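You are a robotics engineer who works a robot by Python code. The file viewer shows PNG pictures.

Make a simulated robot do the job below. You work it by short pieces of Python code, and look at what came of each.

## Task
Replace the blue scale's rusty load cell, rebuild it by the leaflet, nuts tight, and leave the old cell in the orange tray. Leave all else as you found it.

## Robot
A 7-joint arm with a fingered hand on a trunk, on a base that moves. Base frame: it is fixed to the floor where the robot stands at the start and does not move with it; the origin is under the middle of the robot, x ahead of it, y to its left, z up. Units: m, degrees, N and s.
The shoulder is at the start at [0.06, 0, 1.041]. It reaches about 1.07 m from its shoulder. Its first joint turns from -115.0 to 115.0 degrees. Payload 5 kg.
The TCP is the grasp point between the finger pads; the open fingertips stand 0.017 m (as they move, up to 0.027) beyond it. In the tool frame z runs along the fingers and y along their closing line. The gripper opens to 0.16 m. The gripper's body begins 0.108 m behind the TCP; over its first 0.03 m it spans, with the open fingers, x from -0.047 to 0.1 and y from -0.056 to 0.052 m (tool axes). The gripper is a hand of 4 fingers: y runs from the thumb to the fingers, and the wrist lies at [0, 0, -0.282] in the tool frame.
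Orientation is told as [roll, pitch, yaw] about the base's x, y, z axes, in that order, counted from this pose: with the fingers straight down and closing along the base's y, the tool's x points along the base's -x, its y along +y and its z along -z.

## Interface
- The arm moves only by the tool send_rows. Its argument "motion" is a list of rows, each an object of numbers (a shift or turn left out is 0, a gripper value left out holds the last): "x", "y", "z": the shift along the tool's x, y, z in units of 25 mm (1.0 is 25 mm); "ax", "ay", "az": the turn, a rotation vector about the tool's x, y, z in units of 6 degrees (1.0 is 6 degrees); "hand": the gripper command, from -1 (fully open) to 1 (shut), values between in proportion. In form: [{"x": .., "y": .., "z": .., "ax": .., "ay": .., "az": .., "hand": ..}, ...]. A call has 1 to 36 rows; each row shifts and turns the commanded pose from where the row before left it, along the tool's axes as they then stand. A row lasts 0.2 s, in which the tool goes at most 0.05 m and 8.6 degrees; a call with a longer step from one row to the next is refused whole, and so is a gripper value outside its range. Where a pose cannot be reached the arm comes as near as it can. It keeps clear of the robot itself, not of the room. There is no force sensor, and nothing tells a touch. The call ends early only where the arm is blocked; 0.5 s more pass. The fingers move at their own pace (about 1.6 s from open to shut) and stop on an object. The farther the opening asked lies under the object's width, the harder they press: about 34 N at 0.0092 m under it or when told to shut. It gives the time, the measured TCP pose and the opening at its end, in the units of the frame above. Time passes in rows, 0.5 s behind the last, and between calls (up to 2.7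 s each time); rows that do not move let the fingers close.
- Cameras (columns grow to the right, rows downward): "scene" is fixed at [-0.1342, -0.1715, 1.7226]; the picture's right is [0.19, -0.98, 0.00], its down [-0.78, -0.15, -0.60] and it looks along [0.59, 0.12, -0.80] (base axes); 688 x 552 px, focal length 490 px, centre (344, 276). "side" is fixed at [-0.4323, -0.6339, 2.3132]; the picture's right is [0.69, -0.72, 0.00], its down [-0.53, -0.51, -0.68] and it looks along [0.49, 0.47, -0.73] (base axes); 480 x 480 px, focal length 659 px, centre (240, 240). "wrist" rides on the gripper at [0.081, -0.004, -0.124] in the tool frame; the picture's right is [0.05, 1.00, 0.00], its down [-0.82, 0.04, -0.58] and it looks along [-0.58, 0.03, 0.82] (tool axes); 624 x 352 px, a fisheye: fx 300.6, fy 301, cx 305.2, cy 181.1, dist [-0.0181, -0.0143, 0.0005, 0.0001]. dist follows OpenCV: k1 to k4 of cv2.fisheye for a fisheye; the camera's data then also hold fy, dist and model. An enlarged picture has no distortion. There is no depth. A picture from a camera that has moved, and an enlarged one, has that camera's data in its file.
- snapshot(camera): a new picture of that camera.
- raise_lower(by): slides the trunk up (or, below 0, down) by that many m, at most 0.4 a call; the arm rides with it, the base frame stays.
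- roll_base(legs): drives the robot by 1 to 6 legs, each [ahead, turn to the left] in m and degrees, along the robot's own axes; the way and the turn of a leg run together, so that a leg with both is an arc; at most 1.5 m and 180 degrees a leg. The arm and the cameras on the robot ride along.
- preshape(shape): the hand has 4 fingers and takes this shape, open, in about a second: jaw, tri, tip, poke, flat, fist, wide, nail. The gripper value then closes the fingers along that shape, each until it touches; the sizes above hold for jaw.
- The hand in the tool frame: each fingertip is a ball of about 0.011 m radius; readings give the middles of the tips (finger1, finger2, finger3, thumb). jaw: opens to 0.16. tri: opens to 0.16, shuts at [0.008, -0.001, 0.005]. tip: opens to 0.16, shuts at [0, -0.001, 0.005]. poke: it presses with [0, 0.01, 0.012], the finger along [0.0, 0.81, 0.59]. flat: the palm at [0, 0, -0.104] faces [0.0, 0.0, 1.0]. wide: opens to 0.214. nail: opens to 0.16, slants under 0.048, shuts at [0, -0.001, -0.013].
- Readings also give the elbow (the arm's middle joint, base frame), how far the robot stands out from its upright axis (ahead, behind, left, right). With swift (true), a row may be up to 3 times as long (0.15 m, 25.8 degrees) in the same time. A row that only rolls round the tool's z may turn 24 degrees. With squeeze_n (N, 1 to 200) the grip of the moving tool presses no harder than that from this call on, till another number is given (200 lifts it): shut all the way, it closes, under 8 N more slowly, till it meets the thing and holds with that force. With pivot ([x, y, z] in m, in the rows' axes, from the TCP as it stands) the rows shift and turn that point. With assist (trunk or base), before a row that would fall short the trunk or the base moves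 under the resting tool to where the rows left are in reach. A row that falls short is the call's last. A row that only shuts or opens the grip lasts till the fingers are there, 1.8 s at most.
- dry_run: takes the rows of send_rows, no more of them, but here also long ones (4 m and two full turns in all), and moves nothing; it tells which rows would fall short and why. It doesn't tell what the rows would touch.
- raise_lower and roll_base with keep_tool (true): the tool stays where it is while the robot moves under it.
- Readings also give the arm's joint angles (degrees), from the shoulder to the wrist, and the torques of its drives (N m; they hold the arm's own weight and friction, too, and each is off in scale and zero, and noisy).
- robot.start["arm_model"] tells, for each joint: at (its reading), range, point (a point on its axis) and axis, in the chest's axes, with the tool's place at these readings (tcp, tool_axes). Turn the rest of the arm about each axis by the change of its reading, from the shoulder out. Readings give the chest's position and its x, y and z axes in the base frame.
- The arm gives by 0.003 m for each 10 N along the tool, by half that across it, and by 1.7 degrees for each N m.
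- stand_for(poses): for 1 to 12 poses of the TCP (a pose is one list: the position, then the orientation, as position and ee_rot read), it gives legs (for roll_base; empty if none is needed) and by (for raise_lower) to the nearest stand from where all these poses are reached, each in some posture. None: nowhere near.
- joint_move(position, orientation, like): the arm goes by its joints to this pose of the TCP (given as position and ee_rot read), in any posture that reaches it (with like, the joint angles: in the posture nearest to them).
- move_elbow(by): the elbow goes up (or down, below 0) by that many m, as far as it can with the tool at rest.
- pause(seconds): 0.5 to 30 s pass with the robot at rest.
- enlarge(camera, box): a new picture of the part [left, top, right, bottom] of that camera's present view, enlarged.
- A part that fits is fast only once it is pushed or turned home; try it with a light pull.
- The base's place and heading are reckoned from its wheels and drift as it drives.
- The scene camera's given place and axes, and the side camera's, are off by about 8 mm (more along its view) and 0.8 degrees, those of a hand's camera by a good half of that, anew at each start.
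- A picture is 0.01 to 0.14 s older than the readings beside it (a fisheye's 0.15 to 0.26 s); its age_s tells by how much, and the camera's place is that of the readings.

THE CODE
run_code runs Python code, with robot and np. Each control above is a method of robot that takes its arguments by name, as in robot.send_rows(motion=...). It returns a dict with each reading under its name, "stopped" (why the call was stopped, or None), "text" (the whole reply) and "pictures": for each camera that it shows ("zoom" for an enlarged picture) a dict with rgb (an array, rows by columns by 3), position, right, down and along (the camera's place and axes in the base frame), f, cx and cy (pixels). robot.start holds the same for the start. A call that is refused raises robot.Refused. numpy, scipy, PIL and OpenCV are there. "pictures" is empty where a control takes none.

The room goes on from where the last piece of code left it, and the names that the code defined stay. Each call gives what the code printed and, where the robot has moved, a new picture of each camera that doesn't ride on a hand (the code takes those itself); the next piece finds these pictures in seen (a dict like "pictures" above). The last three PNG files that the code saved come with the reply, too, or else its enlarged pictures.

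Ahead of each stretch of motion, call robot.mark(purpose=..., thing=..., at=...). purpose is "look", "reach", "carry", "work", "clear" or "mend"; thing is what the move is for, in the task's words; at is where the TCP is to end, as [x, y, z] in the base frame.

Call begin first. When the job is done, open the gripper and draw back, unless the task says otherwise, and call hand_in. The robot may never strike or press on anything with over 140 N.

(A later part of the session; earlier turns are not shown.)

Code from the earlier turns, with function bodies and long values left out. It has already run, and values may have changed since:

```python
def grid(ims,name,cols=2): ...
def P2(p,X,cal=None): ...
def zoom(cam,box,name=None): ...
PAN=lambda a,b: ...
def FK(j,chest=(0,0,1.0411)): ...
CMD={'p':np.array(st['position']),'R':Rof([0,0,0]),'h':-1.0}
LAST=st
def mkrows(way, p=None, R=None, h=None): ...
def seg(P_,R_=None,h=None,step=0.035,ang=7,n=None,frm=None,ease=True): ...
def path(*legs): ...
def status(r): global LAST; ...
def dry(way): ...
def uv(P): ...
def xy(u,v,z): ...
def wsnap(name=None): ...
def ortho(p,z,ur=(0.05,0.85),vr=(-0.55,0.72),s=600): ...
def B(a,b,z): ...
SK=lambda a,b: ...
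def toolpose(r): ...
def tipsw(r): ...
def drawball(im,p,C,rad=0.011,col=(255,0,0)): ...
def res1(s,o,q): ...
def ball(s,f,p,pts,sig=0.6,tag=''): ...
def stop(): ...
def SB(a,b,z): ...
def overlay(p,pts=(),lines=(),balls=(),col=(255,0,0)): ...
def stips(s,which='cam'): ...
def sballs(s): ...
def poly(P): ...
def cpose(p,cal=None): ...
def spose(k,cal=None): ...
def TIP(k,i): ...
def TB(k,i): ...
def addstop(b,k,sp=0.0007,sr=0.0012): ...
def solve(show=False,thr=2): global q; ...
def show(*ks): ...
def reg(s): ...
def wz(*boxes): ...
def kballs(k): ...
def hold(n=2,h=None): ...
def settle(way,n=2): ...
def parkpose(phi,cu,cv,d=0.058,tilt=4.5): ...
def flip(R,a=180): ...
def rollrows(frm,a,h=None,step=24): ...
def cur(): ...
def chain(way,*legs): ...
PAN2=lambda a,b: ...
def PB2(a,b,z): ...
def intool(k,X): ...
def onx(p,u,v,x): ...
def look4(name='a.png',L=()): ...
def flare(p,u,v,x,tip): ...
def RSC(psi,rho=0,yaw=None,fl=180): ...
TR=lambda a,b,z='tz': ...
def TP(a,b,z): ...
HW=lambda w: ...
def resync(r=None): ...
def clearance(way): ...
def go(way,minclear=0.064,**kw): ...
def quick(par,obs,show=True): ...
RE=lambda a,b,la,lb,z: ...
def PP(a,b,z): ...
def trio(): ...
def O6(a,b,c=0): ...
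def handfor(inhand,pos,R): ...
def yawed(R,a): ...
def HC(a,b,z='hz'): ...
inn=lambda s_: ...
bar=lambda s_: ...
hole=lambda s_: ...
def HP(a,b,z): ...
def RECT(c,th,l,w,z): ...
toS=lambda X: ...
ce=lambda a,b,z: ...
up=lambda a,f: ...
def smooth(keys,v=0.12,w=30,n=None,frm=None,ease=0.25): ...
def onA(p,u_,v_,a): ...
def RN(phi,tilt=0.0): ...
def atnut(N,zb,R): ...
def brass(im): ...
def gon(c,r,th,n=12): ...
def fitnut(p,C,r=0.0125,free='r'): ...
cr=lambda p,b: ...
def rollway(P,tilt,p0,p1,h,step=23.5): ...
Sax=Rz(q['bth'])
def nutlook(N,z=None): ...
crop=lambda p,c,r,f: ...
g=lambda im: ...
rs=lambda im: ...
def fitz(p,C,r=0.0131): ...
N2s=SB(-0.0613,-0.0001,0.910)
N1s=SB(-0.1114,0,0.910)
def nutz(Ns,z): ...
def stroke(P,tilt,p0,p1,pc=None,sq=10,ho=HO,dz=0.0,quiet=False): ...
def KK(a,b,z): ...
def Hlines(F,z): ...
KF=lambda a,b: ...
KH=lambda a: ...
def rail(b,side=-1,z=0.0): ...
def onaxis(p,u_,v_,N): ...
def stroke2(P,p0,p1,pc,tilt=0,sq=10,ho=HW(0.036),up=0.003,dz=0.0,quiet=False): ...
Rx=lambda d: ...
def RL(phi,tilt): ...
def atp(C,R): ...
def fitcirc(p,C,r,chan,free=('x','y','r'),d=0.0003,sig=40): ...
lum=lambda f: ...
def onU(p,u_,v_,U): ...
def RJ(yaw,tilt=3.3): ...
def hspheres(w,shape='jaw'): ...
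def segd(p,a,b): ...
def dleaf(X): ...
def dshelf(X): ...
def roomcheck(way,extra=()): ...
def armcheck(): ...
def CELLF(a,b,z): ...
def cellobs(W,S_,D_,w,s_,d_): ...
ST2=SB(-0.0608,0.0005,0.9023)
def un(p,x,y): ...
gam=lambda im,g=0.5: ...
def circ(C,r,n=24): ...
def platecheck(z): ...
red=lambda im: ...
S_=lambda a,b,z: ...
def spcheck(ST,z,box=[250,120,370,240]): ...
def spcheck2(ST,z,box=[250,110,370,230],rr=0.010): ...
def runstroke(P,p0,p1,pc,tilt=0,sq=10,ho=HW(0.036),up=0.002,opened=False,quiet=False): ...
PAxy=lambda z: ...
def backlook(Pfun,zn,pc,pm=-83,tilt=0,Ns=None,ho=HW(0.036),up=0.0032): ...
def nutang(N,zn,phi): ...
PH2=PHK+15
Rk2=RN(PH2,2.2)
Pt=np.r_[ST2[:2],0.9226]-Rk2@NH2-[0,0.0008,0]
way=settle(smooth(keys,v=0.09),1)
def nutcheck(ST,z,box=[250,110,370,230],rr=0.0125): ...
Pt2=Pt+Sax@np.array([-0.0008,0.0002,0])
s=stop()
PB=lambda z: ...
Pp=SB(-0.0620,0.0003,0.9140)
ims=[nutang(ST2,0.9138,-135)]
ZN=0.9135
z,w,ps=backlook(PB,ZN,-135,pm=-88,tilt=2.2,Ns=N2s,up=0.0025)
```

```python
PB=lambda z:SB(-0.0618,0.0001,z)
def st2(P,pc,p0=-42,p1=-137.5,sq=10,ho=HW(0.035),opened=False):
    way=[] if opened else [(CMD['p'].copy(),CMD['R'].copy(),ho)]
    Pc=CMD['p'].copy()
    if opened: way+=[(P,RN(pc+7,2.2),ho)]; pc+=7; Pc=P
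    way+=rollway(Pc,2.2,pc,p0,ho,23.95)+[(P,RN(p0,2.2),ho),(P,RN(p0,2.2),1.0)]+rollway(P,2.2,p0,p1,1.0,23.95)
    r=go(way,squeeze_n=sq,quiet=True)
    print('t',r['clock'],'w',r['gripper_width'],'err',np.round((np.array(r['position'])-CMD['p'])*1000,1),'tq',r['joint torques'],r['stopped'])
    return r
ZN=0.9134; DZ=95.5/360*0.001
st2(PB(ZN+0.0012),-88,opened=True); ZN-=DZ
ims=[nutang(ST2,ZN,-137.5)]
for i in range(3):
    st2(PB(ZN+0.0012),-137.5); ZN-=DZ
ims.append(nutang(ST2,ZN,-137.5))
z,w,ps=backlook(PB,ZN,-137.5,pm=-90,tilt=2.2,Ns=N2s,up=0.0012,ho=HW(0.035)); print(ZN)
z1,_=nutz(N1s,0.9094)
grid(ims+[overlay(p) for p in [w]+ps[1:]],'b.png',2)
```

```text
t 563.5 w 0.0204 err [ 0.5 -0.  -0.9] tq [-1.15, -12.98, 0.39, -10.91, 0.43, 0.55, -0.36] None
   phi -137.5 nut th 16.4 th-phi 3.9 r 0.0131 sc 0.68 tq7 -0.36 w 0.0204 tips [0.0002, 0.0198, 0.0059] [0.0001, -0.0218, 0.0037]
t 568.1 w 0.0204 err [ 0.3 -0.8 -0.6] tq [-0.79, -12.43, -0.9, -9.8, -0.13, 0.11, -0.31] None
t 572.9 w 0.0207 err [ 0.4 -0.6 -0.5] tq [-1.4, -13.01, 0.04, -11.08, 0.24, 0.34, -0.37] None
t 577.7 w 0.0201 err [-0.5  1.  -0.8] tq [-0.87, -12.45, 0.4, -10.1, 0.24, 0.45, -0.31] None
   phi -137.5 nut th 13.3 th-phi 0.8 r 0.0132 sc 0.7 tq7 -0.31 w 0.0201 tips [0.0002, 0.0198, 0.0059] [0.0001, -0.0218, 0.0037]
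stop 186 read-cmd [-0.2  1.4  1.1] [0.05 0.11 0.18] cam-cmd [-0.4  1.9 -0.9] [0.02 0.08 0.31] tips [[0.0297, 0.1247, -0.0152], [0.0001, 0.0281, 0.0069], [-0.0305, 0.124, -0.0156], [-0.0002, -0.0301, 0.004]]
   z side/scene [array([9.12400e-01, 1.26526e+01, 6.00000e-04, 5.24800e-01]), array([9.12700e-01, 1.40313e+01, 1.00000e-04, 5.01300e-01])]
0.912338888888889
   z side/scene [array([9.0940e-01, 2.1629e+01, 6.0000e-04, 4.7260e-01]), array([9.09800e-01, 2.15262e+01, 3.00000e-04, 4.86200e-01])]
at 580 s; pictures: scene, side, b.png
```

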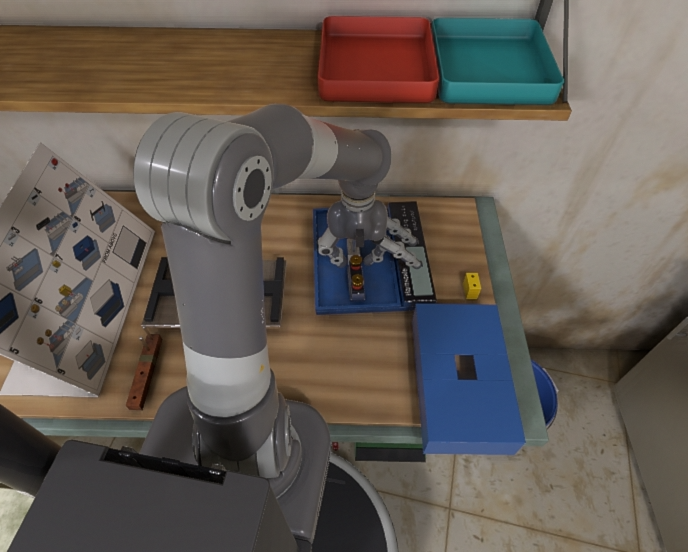

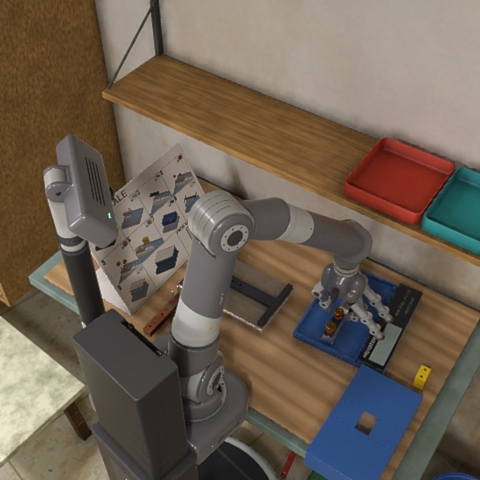

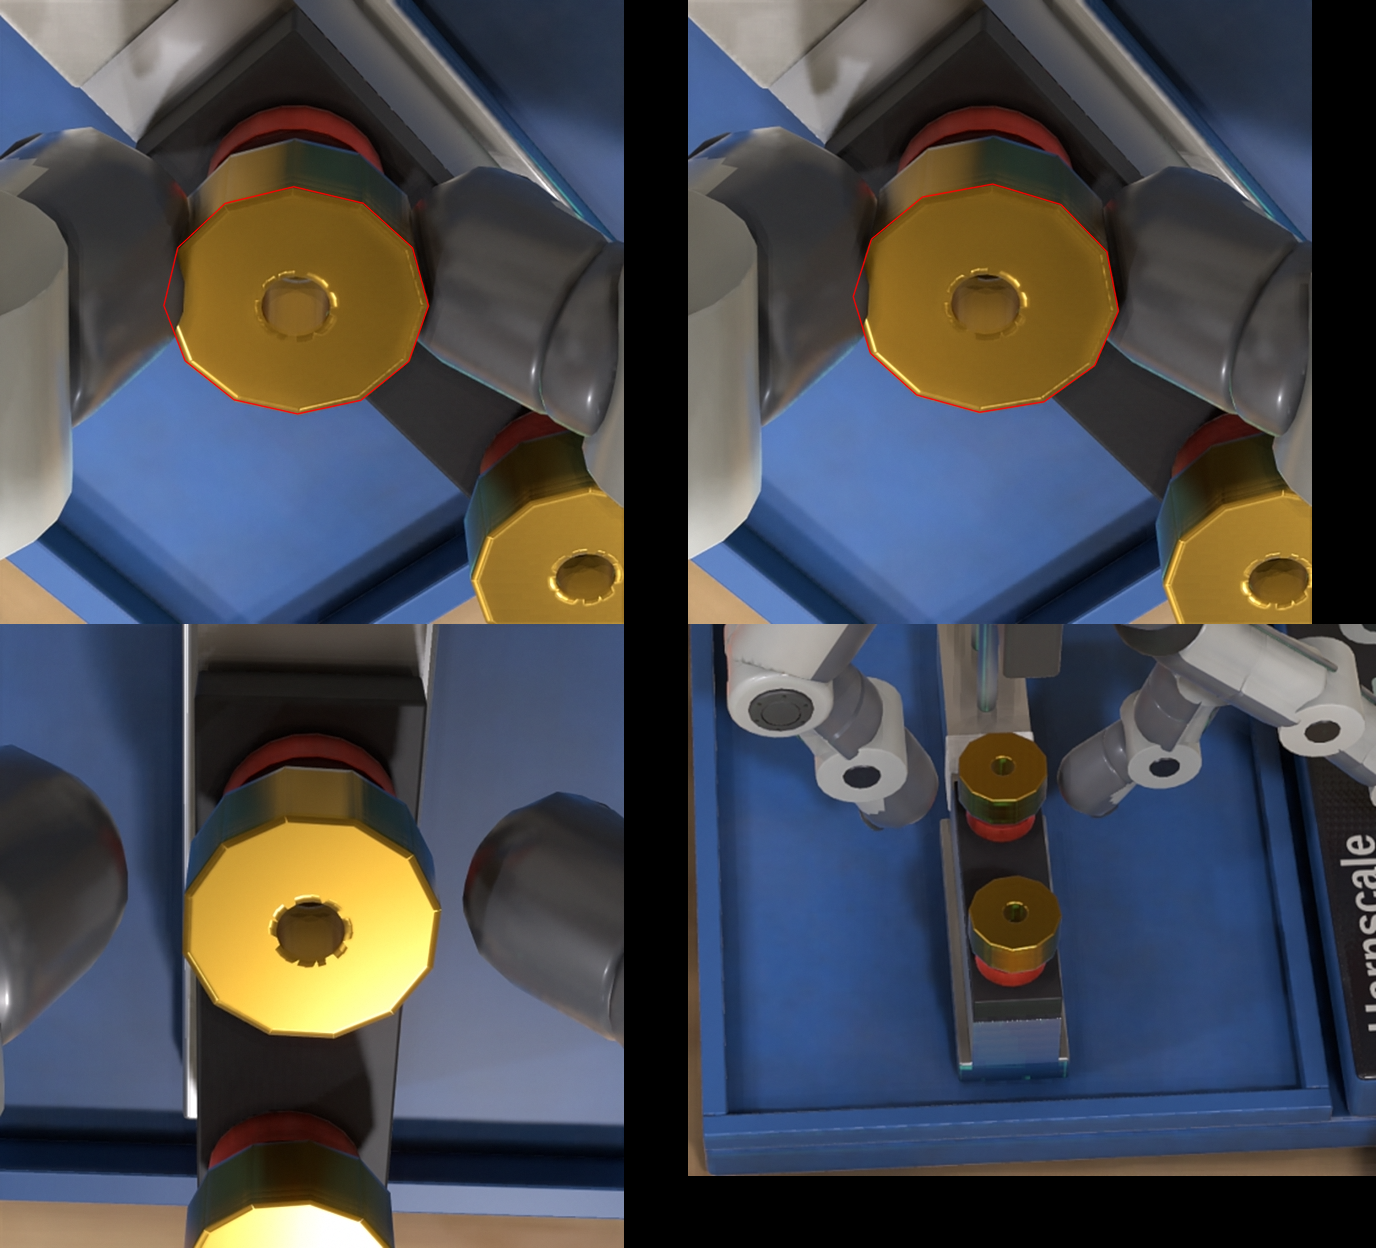

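```python
PB=lambda z:SB(-0.0616,-0.0004,z)
ZN=0.9124
st2(PB(ZN+0.0014),-90,opened=True); ZN-=DZ
for i in range(9):
    r=st2(PB(ZN+0.0014),-137.5); ZN-=DZ
    if abs(r['joint torques'][0])>4 or r['gripper_width']<0.017 or r['joint torques'][6]>-0.18: break
ims=[nutang(ST2,ZN,-137.5)]
z,w,ps=backlook(PB,ZN,-137.5,pm=-90,tilt=2.2,Ns=N2s,up=0.0014,ho=HW(0.035)); print(ZN)
z1,_=nutz(N1s,0.9094)
grid(ims+[overlay(p) for p in [w]+ps],'b.png',2)
```

```text
t 582.7 w 0.0202 err [ 0.3  0.4 -1. ] tq [-1.83, -12.72, 0.61, -10.84, 0.37, 0.1, -0.35] None
t 587.5 w 0.0204 err [-0.2  0.6 -0.5] tq [-1.66, -12.44, 0.21, -10.53, 0.42, 0.44, -0.28] None
t 592.3 w 0.0204 err [-0.2 -1.1 -1.2] tq [-0.07, -12.3, -0.59, -10.99, -0.11, -0.22, -0.32] None
t 597.1 w 0.0216 err [ 1.   0.1 -0.3] tq [-0.31, -12.9, -0.7, -10.89, 0.14, -0.15, -0.35] None
t 602.0 w 0.0199 err [0.7 0.6 0.1] tq [-0.81, -12.51, 0.19, -10.85, 0.32, 0.4, -0.25] None
t 606.8 w 0.019 err [-0.   1.3 -0.2] tq [-0.56, -13.03, -0.19, -12.57, 0.22, -0.33, -0.32] None
t 611.6 w 0.02 err [0.4 1.4 0.6] tq [-1.34, -13.04, 0.17, -11.19, 0.18, 0.27, -0.37] None
t 616.0 w 0.0208 err [ 0.1  0.3 -1.2] tq [-0.71, -12.6, 0.12, -11.7, 0.33, -0.3, -0.32] None
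t 620.7 w 0.0191 err [0.1 0.2 1.4] tq [-1.17, -11.83, 0.38, -10.17, 0.45, 0.45, -0.31] None
t 625.2 w 0.0194 err [ 0.6 -0.8  0.3] tq [-1.05, -12.7, -0.26, -12.09, 0.28, -0.16, -0.37] None
   phi -137.5 nut th 14.7 th-phi 2.2 r 0.0133 sc 0.68 tq7 -0.37 w 0.0194 tips [0.0002, 0.0202, 0.0057] [0.0008, -0.0221, 0.0041]
stop 188 read-cmd [ 0.4 -0.3  0.4] [-0.24  0.04 -0.03] cam-cmd [1.  1.8 0.4] [-0.25  0.08  0.16] tips [[0.0299, 0.1226, -0.0122], [0.0001, 0.0276, 0.0064], [-0.0299, 0.1249, -0.0148], [-0.0003, -0.0301, 0.0036]]
   z side/scene [array([9.09900e-01, 1.52381e+01, 6.00000e-04, 5.30200e-01]), array([9.10200e-01, 1.53988e+01, 2.00000e-04, 5.14200e-01])]
0.9097472222222226
   z side/scene [array([9.09500e-01, 2.19496e+01, 6.00000e-04, 4.67800e-01]), array([9.09900e-01, 2.15885e+01, 3.00000e-04, 4.83200e-01])]
at 627 s; pictures: scene, side, b.png
```

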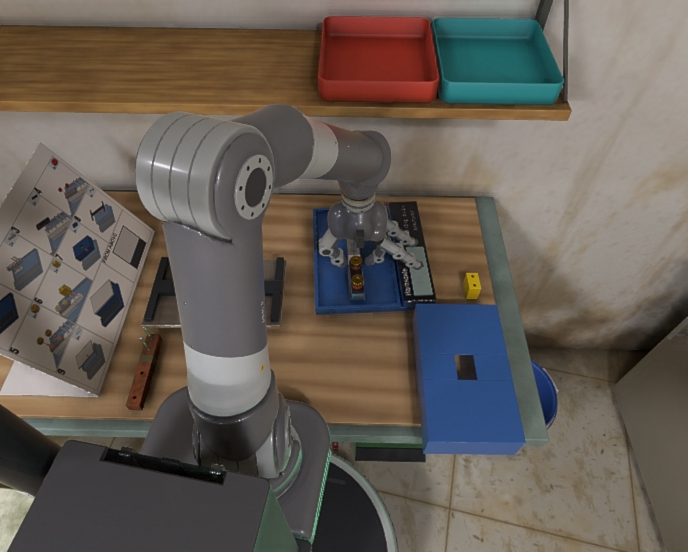

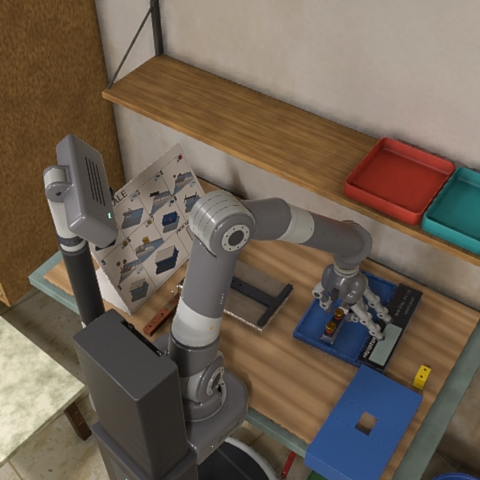

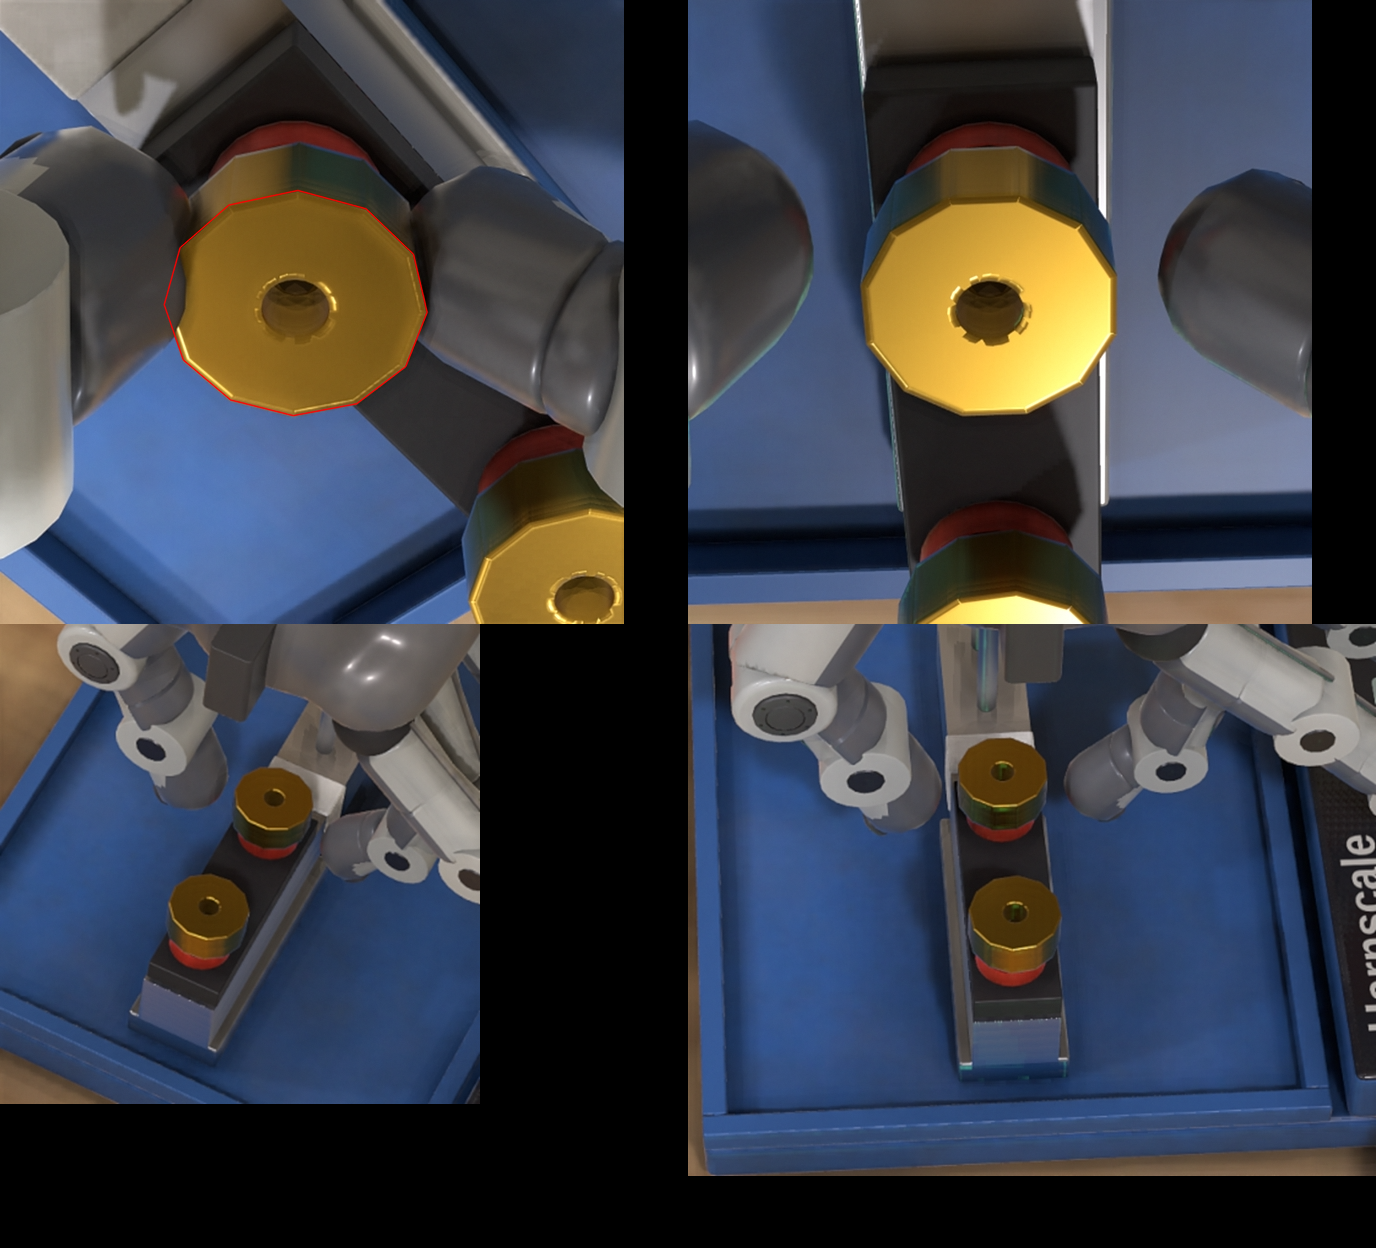

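```python
PB=lambda z:SB(-0.0620,-0.0004,z)
ZN=0.9099
st2(PB(ZN+0.0014),-90,opened=True,sq=14); ZN-=DZ
ims=[nutang(ST2,ZN,-137.5)]
f=fitnut(wz([250,110,370,230])[0],np.r_[ST2[:2],ZN],0.0125,'r')
p0=(f['th']-15+2)%30-72+ (72%30) ; p0=-42-((-42-(f['th']-13))%30); print('start',p0)
st2(PB(ZN+0.0016),-137.5,p0=p0,p1=p0-20,sq=22)
ph=p0-20; ims.append(nutang(ST2,ZN,ph)); ref=None
while ph>-124 and len(ims)<6:
    ph-=14
    go([(CMD['p'].copy(),RN(ph,2.2),1.0)],quiet=True); ims.append(nutang(ST2,0.9095,ph))
    f=fitnut(wz([250,110,370,230])[0],np.r_[ST2[:2],0.9095],0.0125,'r')
    if LAST['joint torques'][6]>0.02 or abs((f['th']-ph)%30-15)>6.5: break
status(LAST)
grid(ims,'b.png',3)
```

```text
t 630.4 w 0.0208 err [0.5 0.4 0.9] tq [-1.02, -12.84, 0.74, -10.38, 0.33, 0.44, -0.31] None
   phi -137.5 nut th 18.0 th-phi 5.5 r 0.0133 sc 0.67 tq7 -0.31 w 0.0208 tips [-0.0002, 0.0204, 0.006] [0.0003, -0.0226, 0.0046]
start -54.83907328446645
t 634.4 w 0.0197 err [ 1.4  1.6 -0.5] tq [-1.07, -13.87, 0.41, -11.0, 0.24, 0.18, -0.37] None
   phi -74.83907328446645 nut th 26.9 th-phi 11.8 r 0.0122 sc 0.45 tq7 -0.37 w 0.0197 tips [0.0003, 0.0192, 0.0057] [0.0003, -0.0226, 0.0046]
   phi -88.83907328446645 nut th 13.7 th-phi 12.6 r 0.0127 sc 0.68 tq7 -0.34 w 0.0194 tips [0.0003, 0.0192, 0.0057] [0.0003, -0.0226, 0.0046]
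   phi -102.83907328446645 nut th 30.0 th-phi 12.8 r 0.0127 sc 0.65 tq7 -0.34 w 0.0194 tips [0.0003, 0.0192, 0.0057] [0.0003, -0.0226, 0.0046]
   phi -116.83907328446645 nut th 16.3 th-phi 13.2 r 0.0132 sc 0.65 tq7 -0.27 w 0.0194 tips [0.0003, 0.0192, 0.0057] [0.0003, -0.0226, 0.0046]
   phi -130.83907328446645 nut th 2.7 th-phi 13.6 r 0.0131 sc 0.64 tq7 -0.27 w 0.0191 tips [0.0003, 0.0192, 0.0057] [0.0003, -0.0226, 0.0046]
t 639.2 pos [0.4966, -0.0875, 0.9108] rot [-1.1, 1.9, 152.8] err mm [ 1.2  1.4 -0.4] deg [-0.2 -0.  -0.3] w 0.0191 stopped None
   j [-19.9, 12.1, -34.7, 119.8, -5.0, 56.7, 81.4] tq [-1.09, -13.07, -0.71, -11.14, 0.05, 0.08, -0.27] elbow [0.1755, 0.0156, 1.4107] chest 1.0399
at 639 s; pictures: scene, side, b.png
```

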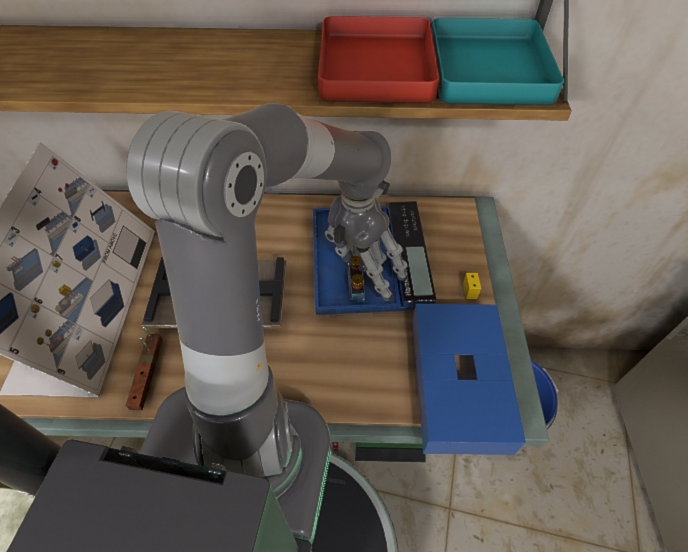

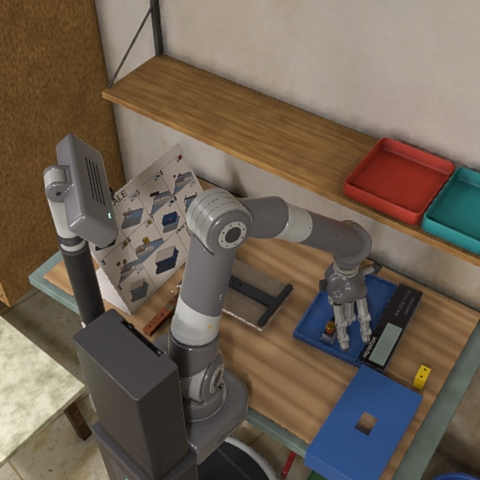

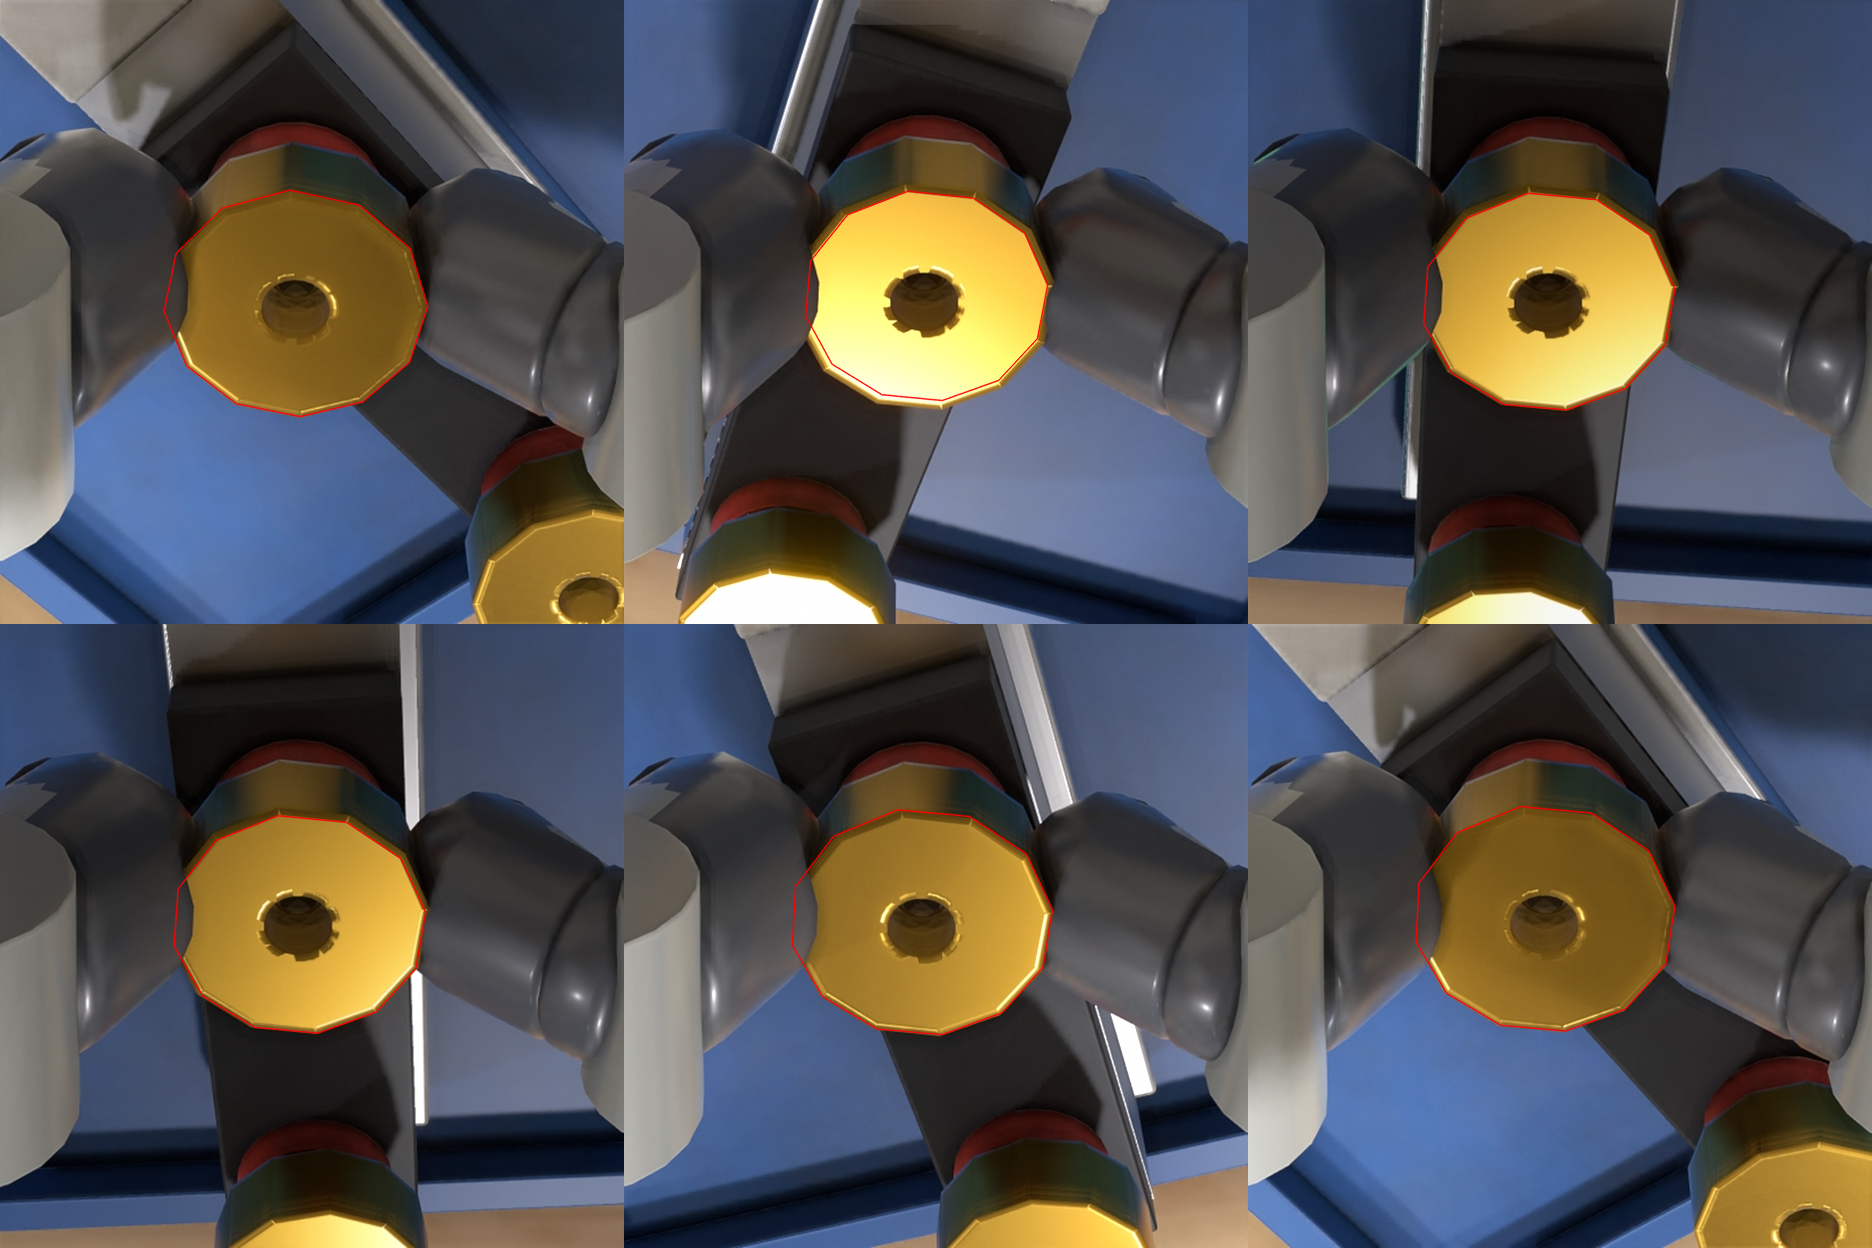

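```python
ZN=0.9094
p0=-41.5
st2(PB(ZN+0.0016),ph,p0=p0,p1=p0-18,sq=22)
ph=p0-18; ims=[nutang(ST2,ZN,ph)]
while ph>-126 and len(ims)<6:
    f=fitnut(wz([250,110,370,230])[0],np.r_[ST2[:2],0.9094],0.0125,'r')
    if LAST['joint torques'][6]>0.02 or abs((f['th']-ph)%30-15)>6.5: break
    ph-=14
    go([(CMD['p'].copy(),RN(ph,2.2),1.0)],quiet=True); ims.append(nutang(ST2,0.9094,ph))
status(LAST)
grid(ims,'b.png',3)
```

```text
t 643.1 w 0.0196 err [ 0.8  1.3 -1. ] tq [-0.26, -14.43, -0.74, -10.81, -0.3, 0.01, -0.19] None
   phi -59.5 nut th 14.3 th-phi 13.8 r 0.0127 sc 0.66 tq7 -0.19 w 0.0196 tips [0.0003, 0.0192, 0.0057] [0.0003, -0.0226, 0.0046]
   phi -73.5 nut th 3.1 th-phi 16.6 r 0.0127 sc 0.74 tq7 -0.23 w 0.0199 tips [0.0003, 0.0192, 0.0057] [0.0003, -0.0226, 0.0046]
   phi -87.5 nut th 18.7 th-phi 16.2 r 0.0121 sc 0.45 tq7 -0.15 w 0.02 tips [0.0003, 0.0192, 0.0057] [0.0003, -0.0226, 0.0046]
   phi -101.5 nut th 7.8 th-phi 19.3 r 0.0127 sc 0.69 tq7 -0.07 w 0.02 tips [0.0003, 0.0192, 0.0057] [0.0003, -0.0226, 0.0046]
   phi -115.5 nut th 1.1 th-phi 26.6 r 0.0131 sc 0.69 tq7 -0.31 w 0.0196 tips [0.0003, 0.0192, 0.0057] [0.0003, -0.0226, 0.0046]
t 645.5 pos [0.4997, -0.0883, 0.9104] rot [-0.5, 2.2, 168.1] err mm [ 4.3  0.6 -0.6] deg [-0.3 -0.1 -0.3] w 0.0196 stopped None
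   j [-16.2, 12.0, -30.6, 119.3, -6.1, 56.4, 67.3] tq [-0.54, -13.06, -0.86, -7.27, -0.41, 1.55, -0.31] elbow [0.1762, 0.0107, 1.4121] chest 1.0402
at 645 s; pictures: scene, side, b.png
```

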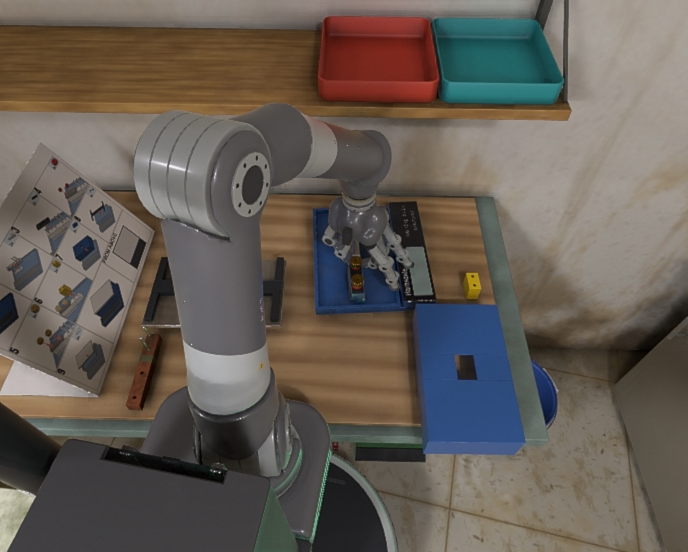

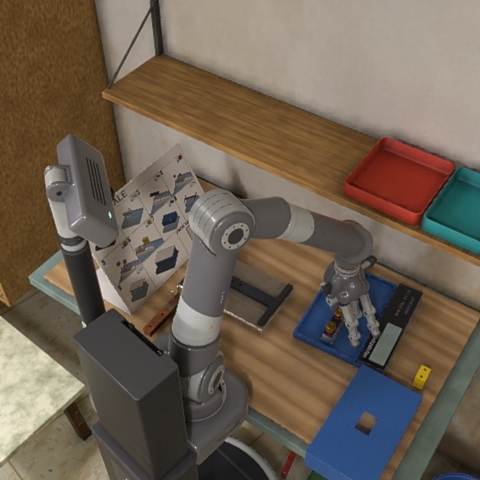

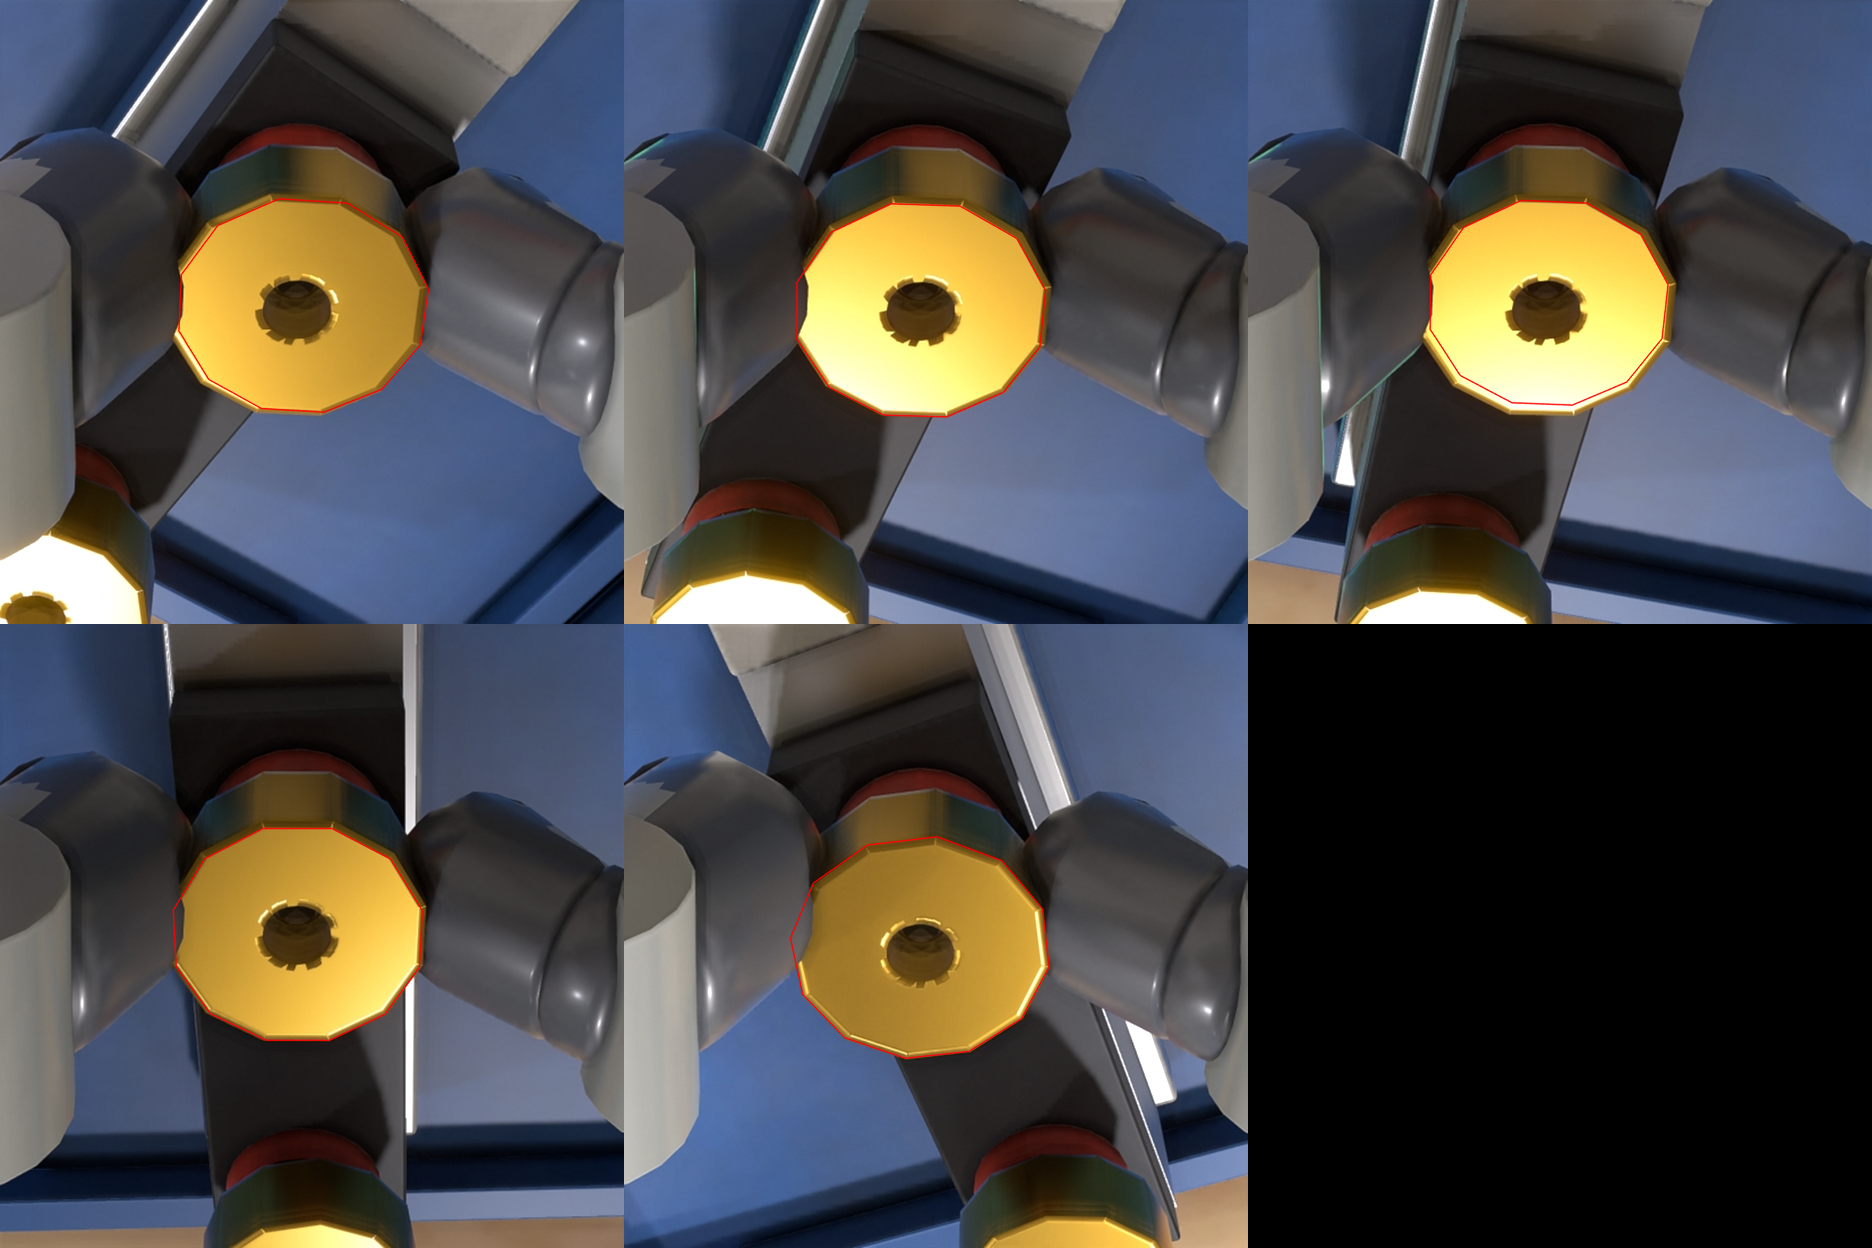

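```python
def allpics():
    seen_=set()
    for n,v in list(globals().items()):
        its=[]
        if isinstance(v,dict) and 'rgb' in v: its=[(n,v)]
        elif isinstance(v,(list,tuple)): its=[(n+'[%d]'%i,x) for i,x in enumerate(v) if isinstance(x,dict) and 'rgb' in x]
        for nm,p in its:
            if id(p) not in seen_: seen_.add(id(p)); yield nm,p
for nm,p in allpics():
    if p.get('cam') not in('side','scene') or p['f']<2500: continue
    o=[]
    for Ns in (N1s,N2s):
        u,v=P2(p,Ns); h_,w_=p['rgb'].shape[:2]
        if 40<u<w_-40 and 40<v<h_-40:
            c=p['rgb'][int(v)-12:int(v)+12,int(u)+18:int(u)+26].reshape(-1,3).mean(0)
            if c[0]>c[2]*2.5 and c[1]>c[2]*1.8: o.append(np.round(fitz(p,np.r_[Ns[:2],0.910]),4).tolist()); continue
        o.append(None)
    if any(o): print(nm,p['cam'],int(p['f']),o)
```

```text
_[0] side 5275 [[0.9095, 21.9507, 0.0006, 0.4678], [0.9099, 15.2347, 0.0006, 0.5309]]
_[1] scene 3610 [[0.9099, 21.5832, 0.0003, 0.4832], [0.9102, 15.0279, 0.0002, 0.5147]]
ps[0] side 5275 [[0.9095, 21.9584, 0.0006, 0.4674], [0.9099, 15.2405, 0.0006, 0.5302]]
ps[1] scene 3610 [[0.9099, 21.5249, 0.0003, 0.4827], [0.9102, 15.4027, 0.0002, 0.5142]]
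z42b[1] side 3956 [[0.9104, 29.4888, -0.0002, 0.2251], [0.91, 0.341, -0.0, 0.3641]]
z44[0] scene 3610 [[0.9103, 29.8175, -0.0002, 0.5383], [0.9103, 29.4063, -0.0003, 0.535]]
z44[1] side 5275 [[0.91, 29.8649, 0.0, 0.4943], [0.91, 28.8716, -0.0, 0.5011]]
z49[0] scene 3008 [[0.9101, 28.3748, -0.0001, 0.2866], None]
z51[0] scene 3008 [[0.9102, 29.5269, -0.0002, 0.3944], [0.9106, 2.3657, -0.0003, 0.3636]]
z51[1] side 3956 [[0.9097, 29.0798, 0.0, 0.3809], [0.9101, 3.0413, 0.0, 0.3748]]
z51b[0] scene 3610 [[0.9103, 0.3025, -0.0002, 0.4903], [0.9106, 2.1688, -0.0003, 0.4301]]
z51b[1] side 5275 [[0.9099, 29.5664, 0.0, 0.467], [0.9103, 3.7581, -0.0, 0.4647]]
z54[0] scene 3610 [[0.9097, 0.2516, 0.0, 0.4961], [0.9103, 28.073, -0.0001, 0.4416]]
z54[1] side 5275 [[0.9093, 29.9257, 0.0004, 0.4629], [0.9099, 28.6542, 0.0004, 0.4288]]
z73[0] side 5275 [[0.9095, 0.0056, 0.0004, 0.5083], None]
p146[0] scene 5415 [[0.911, 17.8045, -0.0006, 0.1714], None]
p146[1] side 7912 [[0.9108, 20.4469, -0.0001, 0.1523], None]
p147[0] scene 5415 [[0.914, 20.4166, 0.0002, 0.4541], None]
p147[1] side 7912 [[0.9137, 20.6172, 0.0005, 0.4324], None]
ps2[0] side 10550 [[0.9098, 25.66, 0.0005, 0.6982], None]
ps2[1] scene 7848 [[0.91, 25.5004, 0.0002, 0.7232], None]
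p183[0] scene 5415 [[0.9099, 22.991, 0.0003, 0.62], [0.9065, 2.4611, 0.0018, 0.074]]
p183[1] side 7912 [None, [0.9113, 18.8504, -0.0013, 0.0455]]
p184[0] scene 5415 [[0.9099, 23.0482, 0.0003, 0.6085], [0.914, 13.4337, 0.0002, 0.5023]]
p184[1] side 7912 [None, [0.9137, 12.7519, 0.0005, 0.5167]]
at 645 s; pictures: none, as the robot has not moved
```

```python
PB=lambda z:SB(-0.0632,-0.0004,z)
ho=HW(0.035); Pf=PB(0.9108)
way=[(CMD['p'].copy(),CMD['R'].copy(),ho),(Pf,RN(-109,2.2),ho)]+rollway(Pf,2.2,-109,-72,ho,23.95)
way=settle(way,1)
r=go(way)
s=stop();k=reg(s); w=wz([250,110,370,230])[0]
z,ps=nutz(N2s,0.9094); z1,_=nutz(N1s,0.9094)
f=fitnut(w,np.r_[ST2[:2],0.9097],0.0125,'r'); print(f['th'],f['r'],np.round(intool(k,f['c'])*1000,1))
grid([overlay(w,lines=f['L']),overlay(ps[1])],'b.png',2)
```

```text
t 647.5 pos [0.4953, -0.0891, 0.9099] rot [0.9, 1.9, -148.0] err mm [ 1.   0.1 -0.9] deg [-0.1  0.1  0.1] w 0.035 stopped None
   j [-10.2, 11.1, -24.2, 119.8, -7.8, 56.3, 24.8] tq [-0.26, -13.22, -0.42, -10.08, -0.26, -0.1, -0.23] elbow [0.1716, 0.0027, 1.4128] chest 1.0407
stop 200 read-cmd [ 1.   0.1 -0.9] [-0.12  0.08  0.07] cam-cmd [ 1.2  1.1 -0.4] [-0.09 -0.    0.26] tips [[0.03, 0.1245, -0.0134], [0.0002, 0.0282, 0.006], [-0.0302, 0.1251, -0.0144], [-0.0008, -0.0298, 0.0035]]
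   z side/scene [array([9.095e-01, 3.315e+00, 6.000e-04, 5.228e-01]), array([9.0980e-01, 4.0345e+00, 2.0000e-04, 5.3700e-01])]
   z side/scene [array([9.09400e-01, 2.34876e+01, 6.00000e-04, 4.68400e-01]), array([9.09800e-01, 2.39783e+01, 3.00000e-04, 4.91800e-01])]
11.689752150961736 0.01271261914741223 [-0.4 -0.2  0.5]
at 647 s; pictures: scene, side, b.png
```

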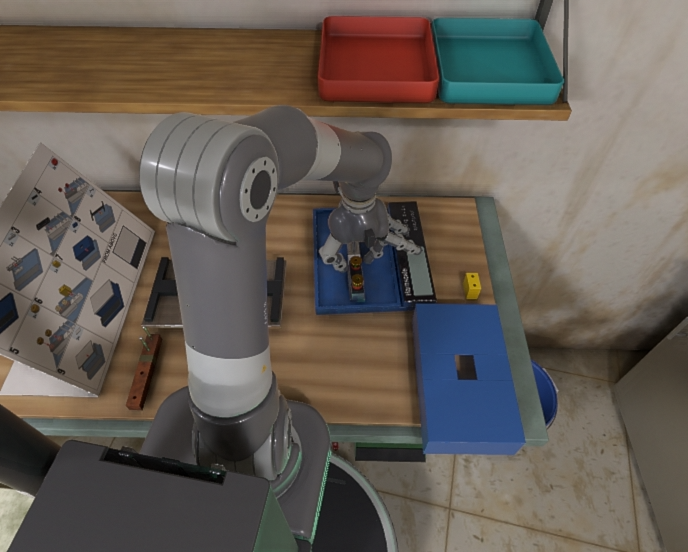

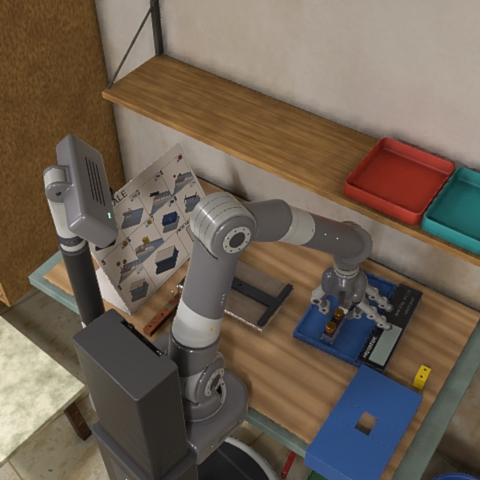

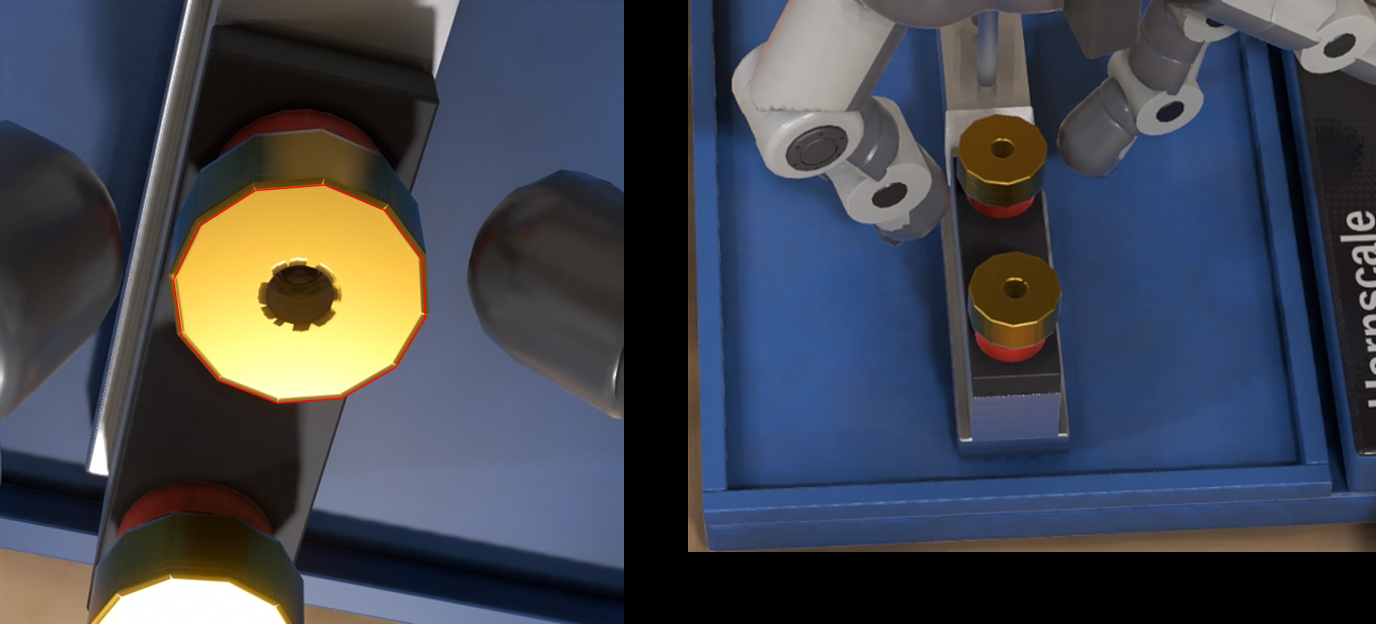

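```python
def nutth(Ns):
    ps=[zoom('side',[305,290,365,350]),zoom('scene',[330,240,390,315])]
    return [np.round(fitz(p,np.r_[Ns[:2],0.9096]),4).tolist() for p in ps]
ph=-72
r=go([(Pf,RN(ph,2.2),1.0),(Pf,RN(ph,2.2),1.0)],squeeze_n=34)
ims=[]
for i in range(4):
    ph-=5
    r=go([(Pf,RN(ph,2.2),1.0)],quiet=True)
    print(ph,'tq',r['joint torques'],'err',np.round((np.array(r['position'])-CMD['p'])*1000,1),'w',r['gripper_width'],nutth(N2s))
    ims.append(nutang(ST2,0.9096,ph))
    if r['joint torques'][6]>0.15 or abs(r['joint torques'][5])>1.8: break
grid(ims,'b.png',2)
```

```text
t 649.2 pos [0.4944, -0.0895, 0.9097] rot [0.8, 2.0, -148.5] err mm [ 0.1 -0.3 -1.1] deg [ 0.   0.  -0.4] w 0.0213 stopped None
   j [-10.3, 11.1, -24.3, 120.0, -7.8, 56.2, 25.5] tq [-0.93, -14.56, 0.17, -12.52, 0.12, -0.51, -0.36] elbow [0.1689, 0.0035, 1.4159] chest 1.0407
-77 tq [-1.34, -14.66, -0.06, -13.3, 0.09, -0.42, -0.33] err [ 0.2  0.5 -0.6] w 0.0206 [[0.9093, 5.0173, 0.0006, 0.4167], [0.9096, 2.9005, 0.0002, 0.434]]
   phi -77 nut th 2.0 th-phi 19.0 r 0.0127 sc 0.7 tq7 -0.33 w 0.0206 tips [0.0004, 0.0191, 0.0044] [0.0, -0.0219, 0.0037]
-82 tq [-1.42, -14.92, 0.38, -12.92, 0.41, -0.66, -0.28] err [ 0.   0.7 -0.8] w 0.0206 [[0.9093, 5.0856, 0.0006, 0.4024], [0.9096, 2.8481, 0.0002, 0.4251]]
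   phi -82 nut th 1.5 th-phi 23.5 r 0.0127 sc 0.75 tq7 -0.28 w 0.0206 tips [0.0004, 0.0191, 0.0044] [0.0, -0.0219, 0.0037]
-87 tq [-0.76, -13.93, -0.21, -12.54, 0.07, -0.41, -0.26] err [-0.3 -0.5 -0.6] w 0.0203 [[0.9093, 3.815, 0.0007, 0.3816], [0.9096, 3.5062, 0.0003, 0.4152]]
   phi -87 nut th 2.7 th-phi 29.7 r 0.0127 sc 0.69 tq7 -0.26 w 0.0203 tips [0.0004, 0.0191, 0.0044] [0.0001, -0.0217, 0.003]
-92 tq [-0.5, -14.05, -0.93, -10.92, -0.11, 0.07, -0.2] err [ 0.2 -0.3 -0.5] w 0.02 [[0.9093, 3.6859, 0.0007, 0.3722], [0.9097, 4.2837, 0.0003, 0.394]]
   phi -92 nut th 2.0 th-phi 4.0 r 0.0127 sc 0.67 tq7 -0.2 w 0.02 tips [0.0004, 0.0191, 0.0044] [0.0001, -0.0206, 0.0032]
at 651 s; pictures: scene, side, b.png
```

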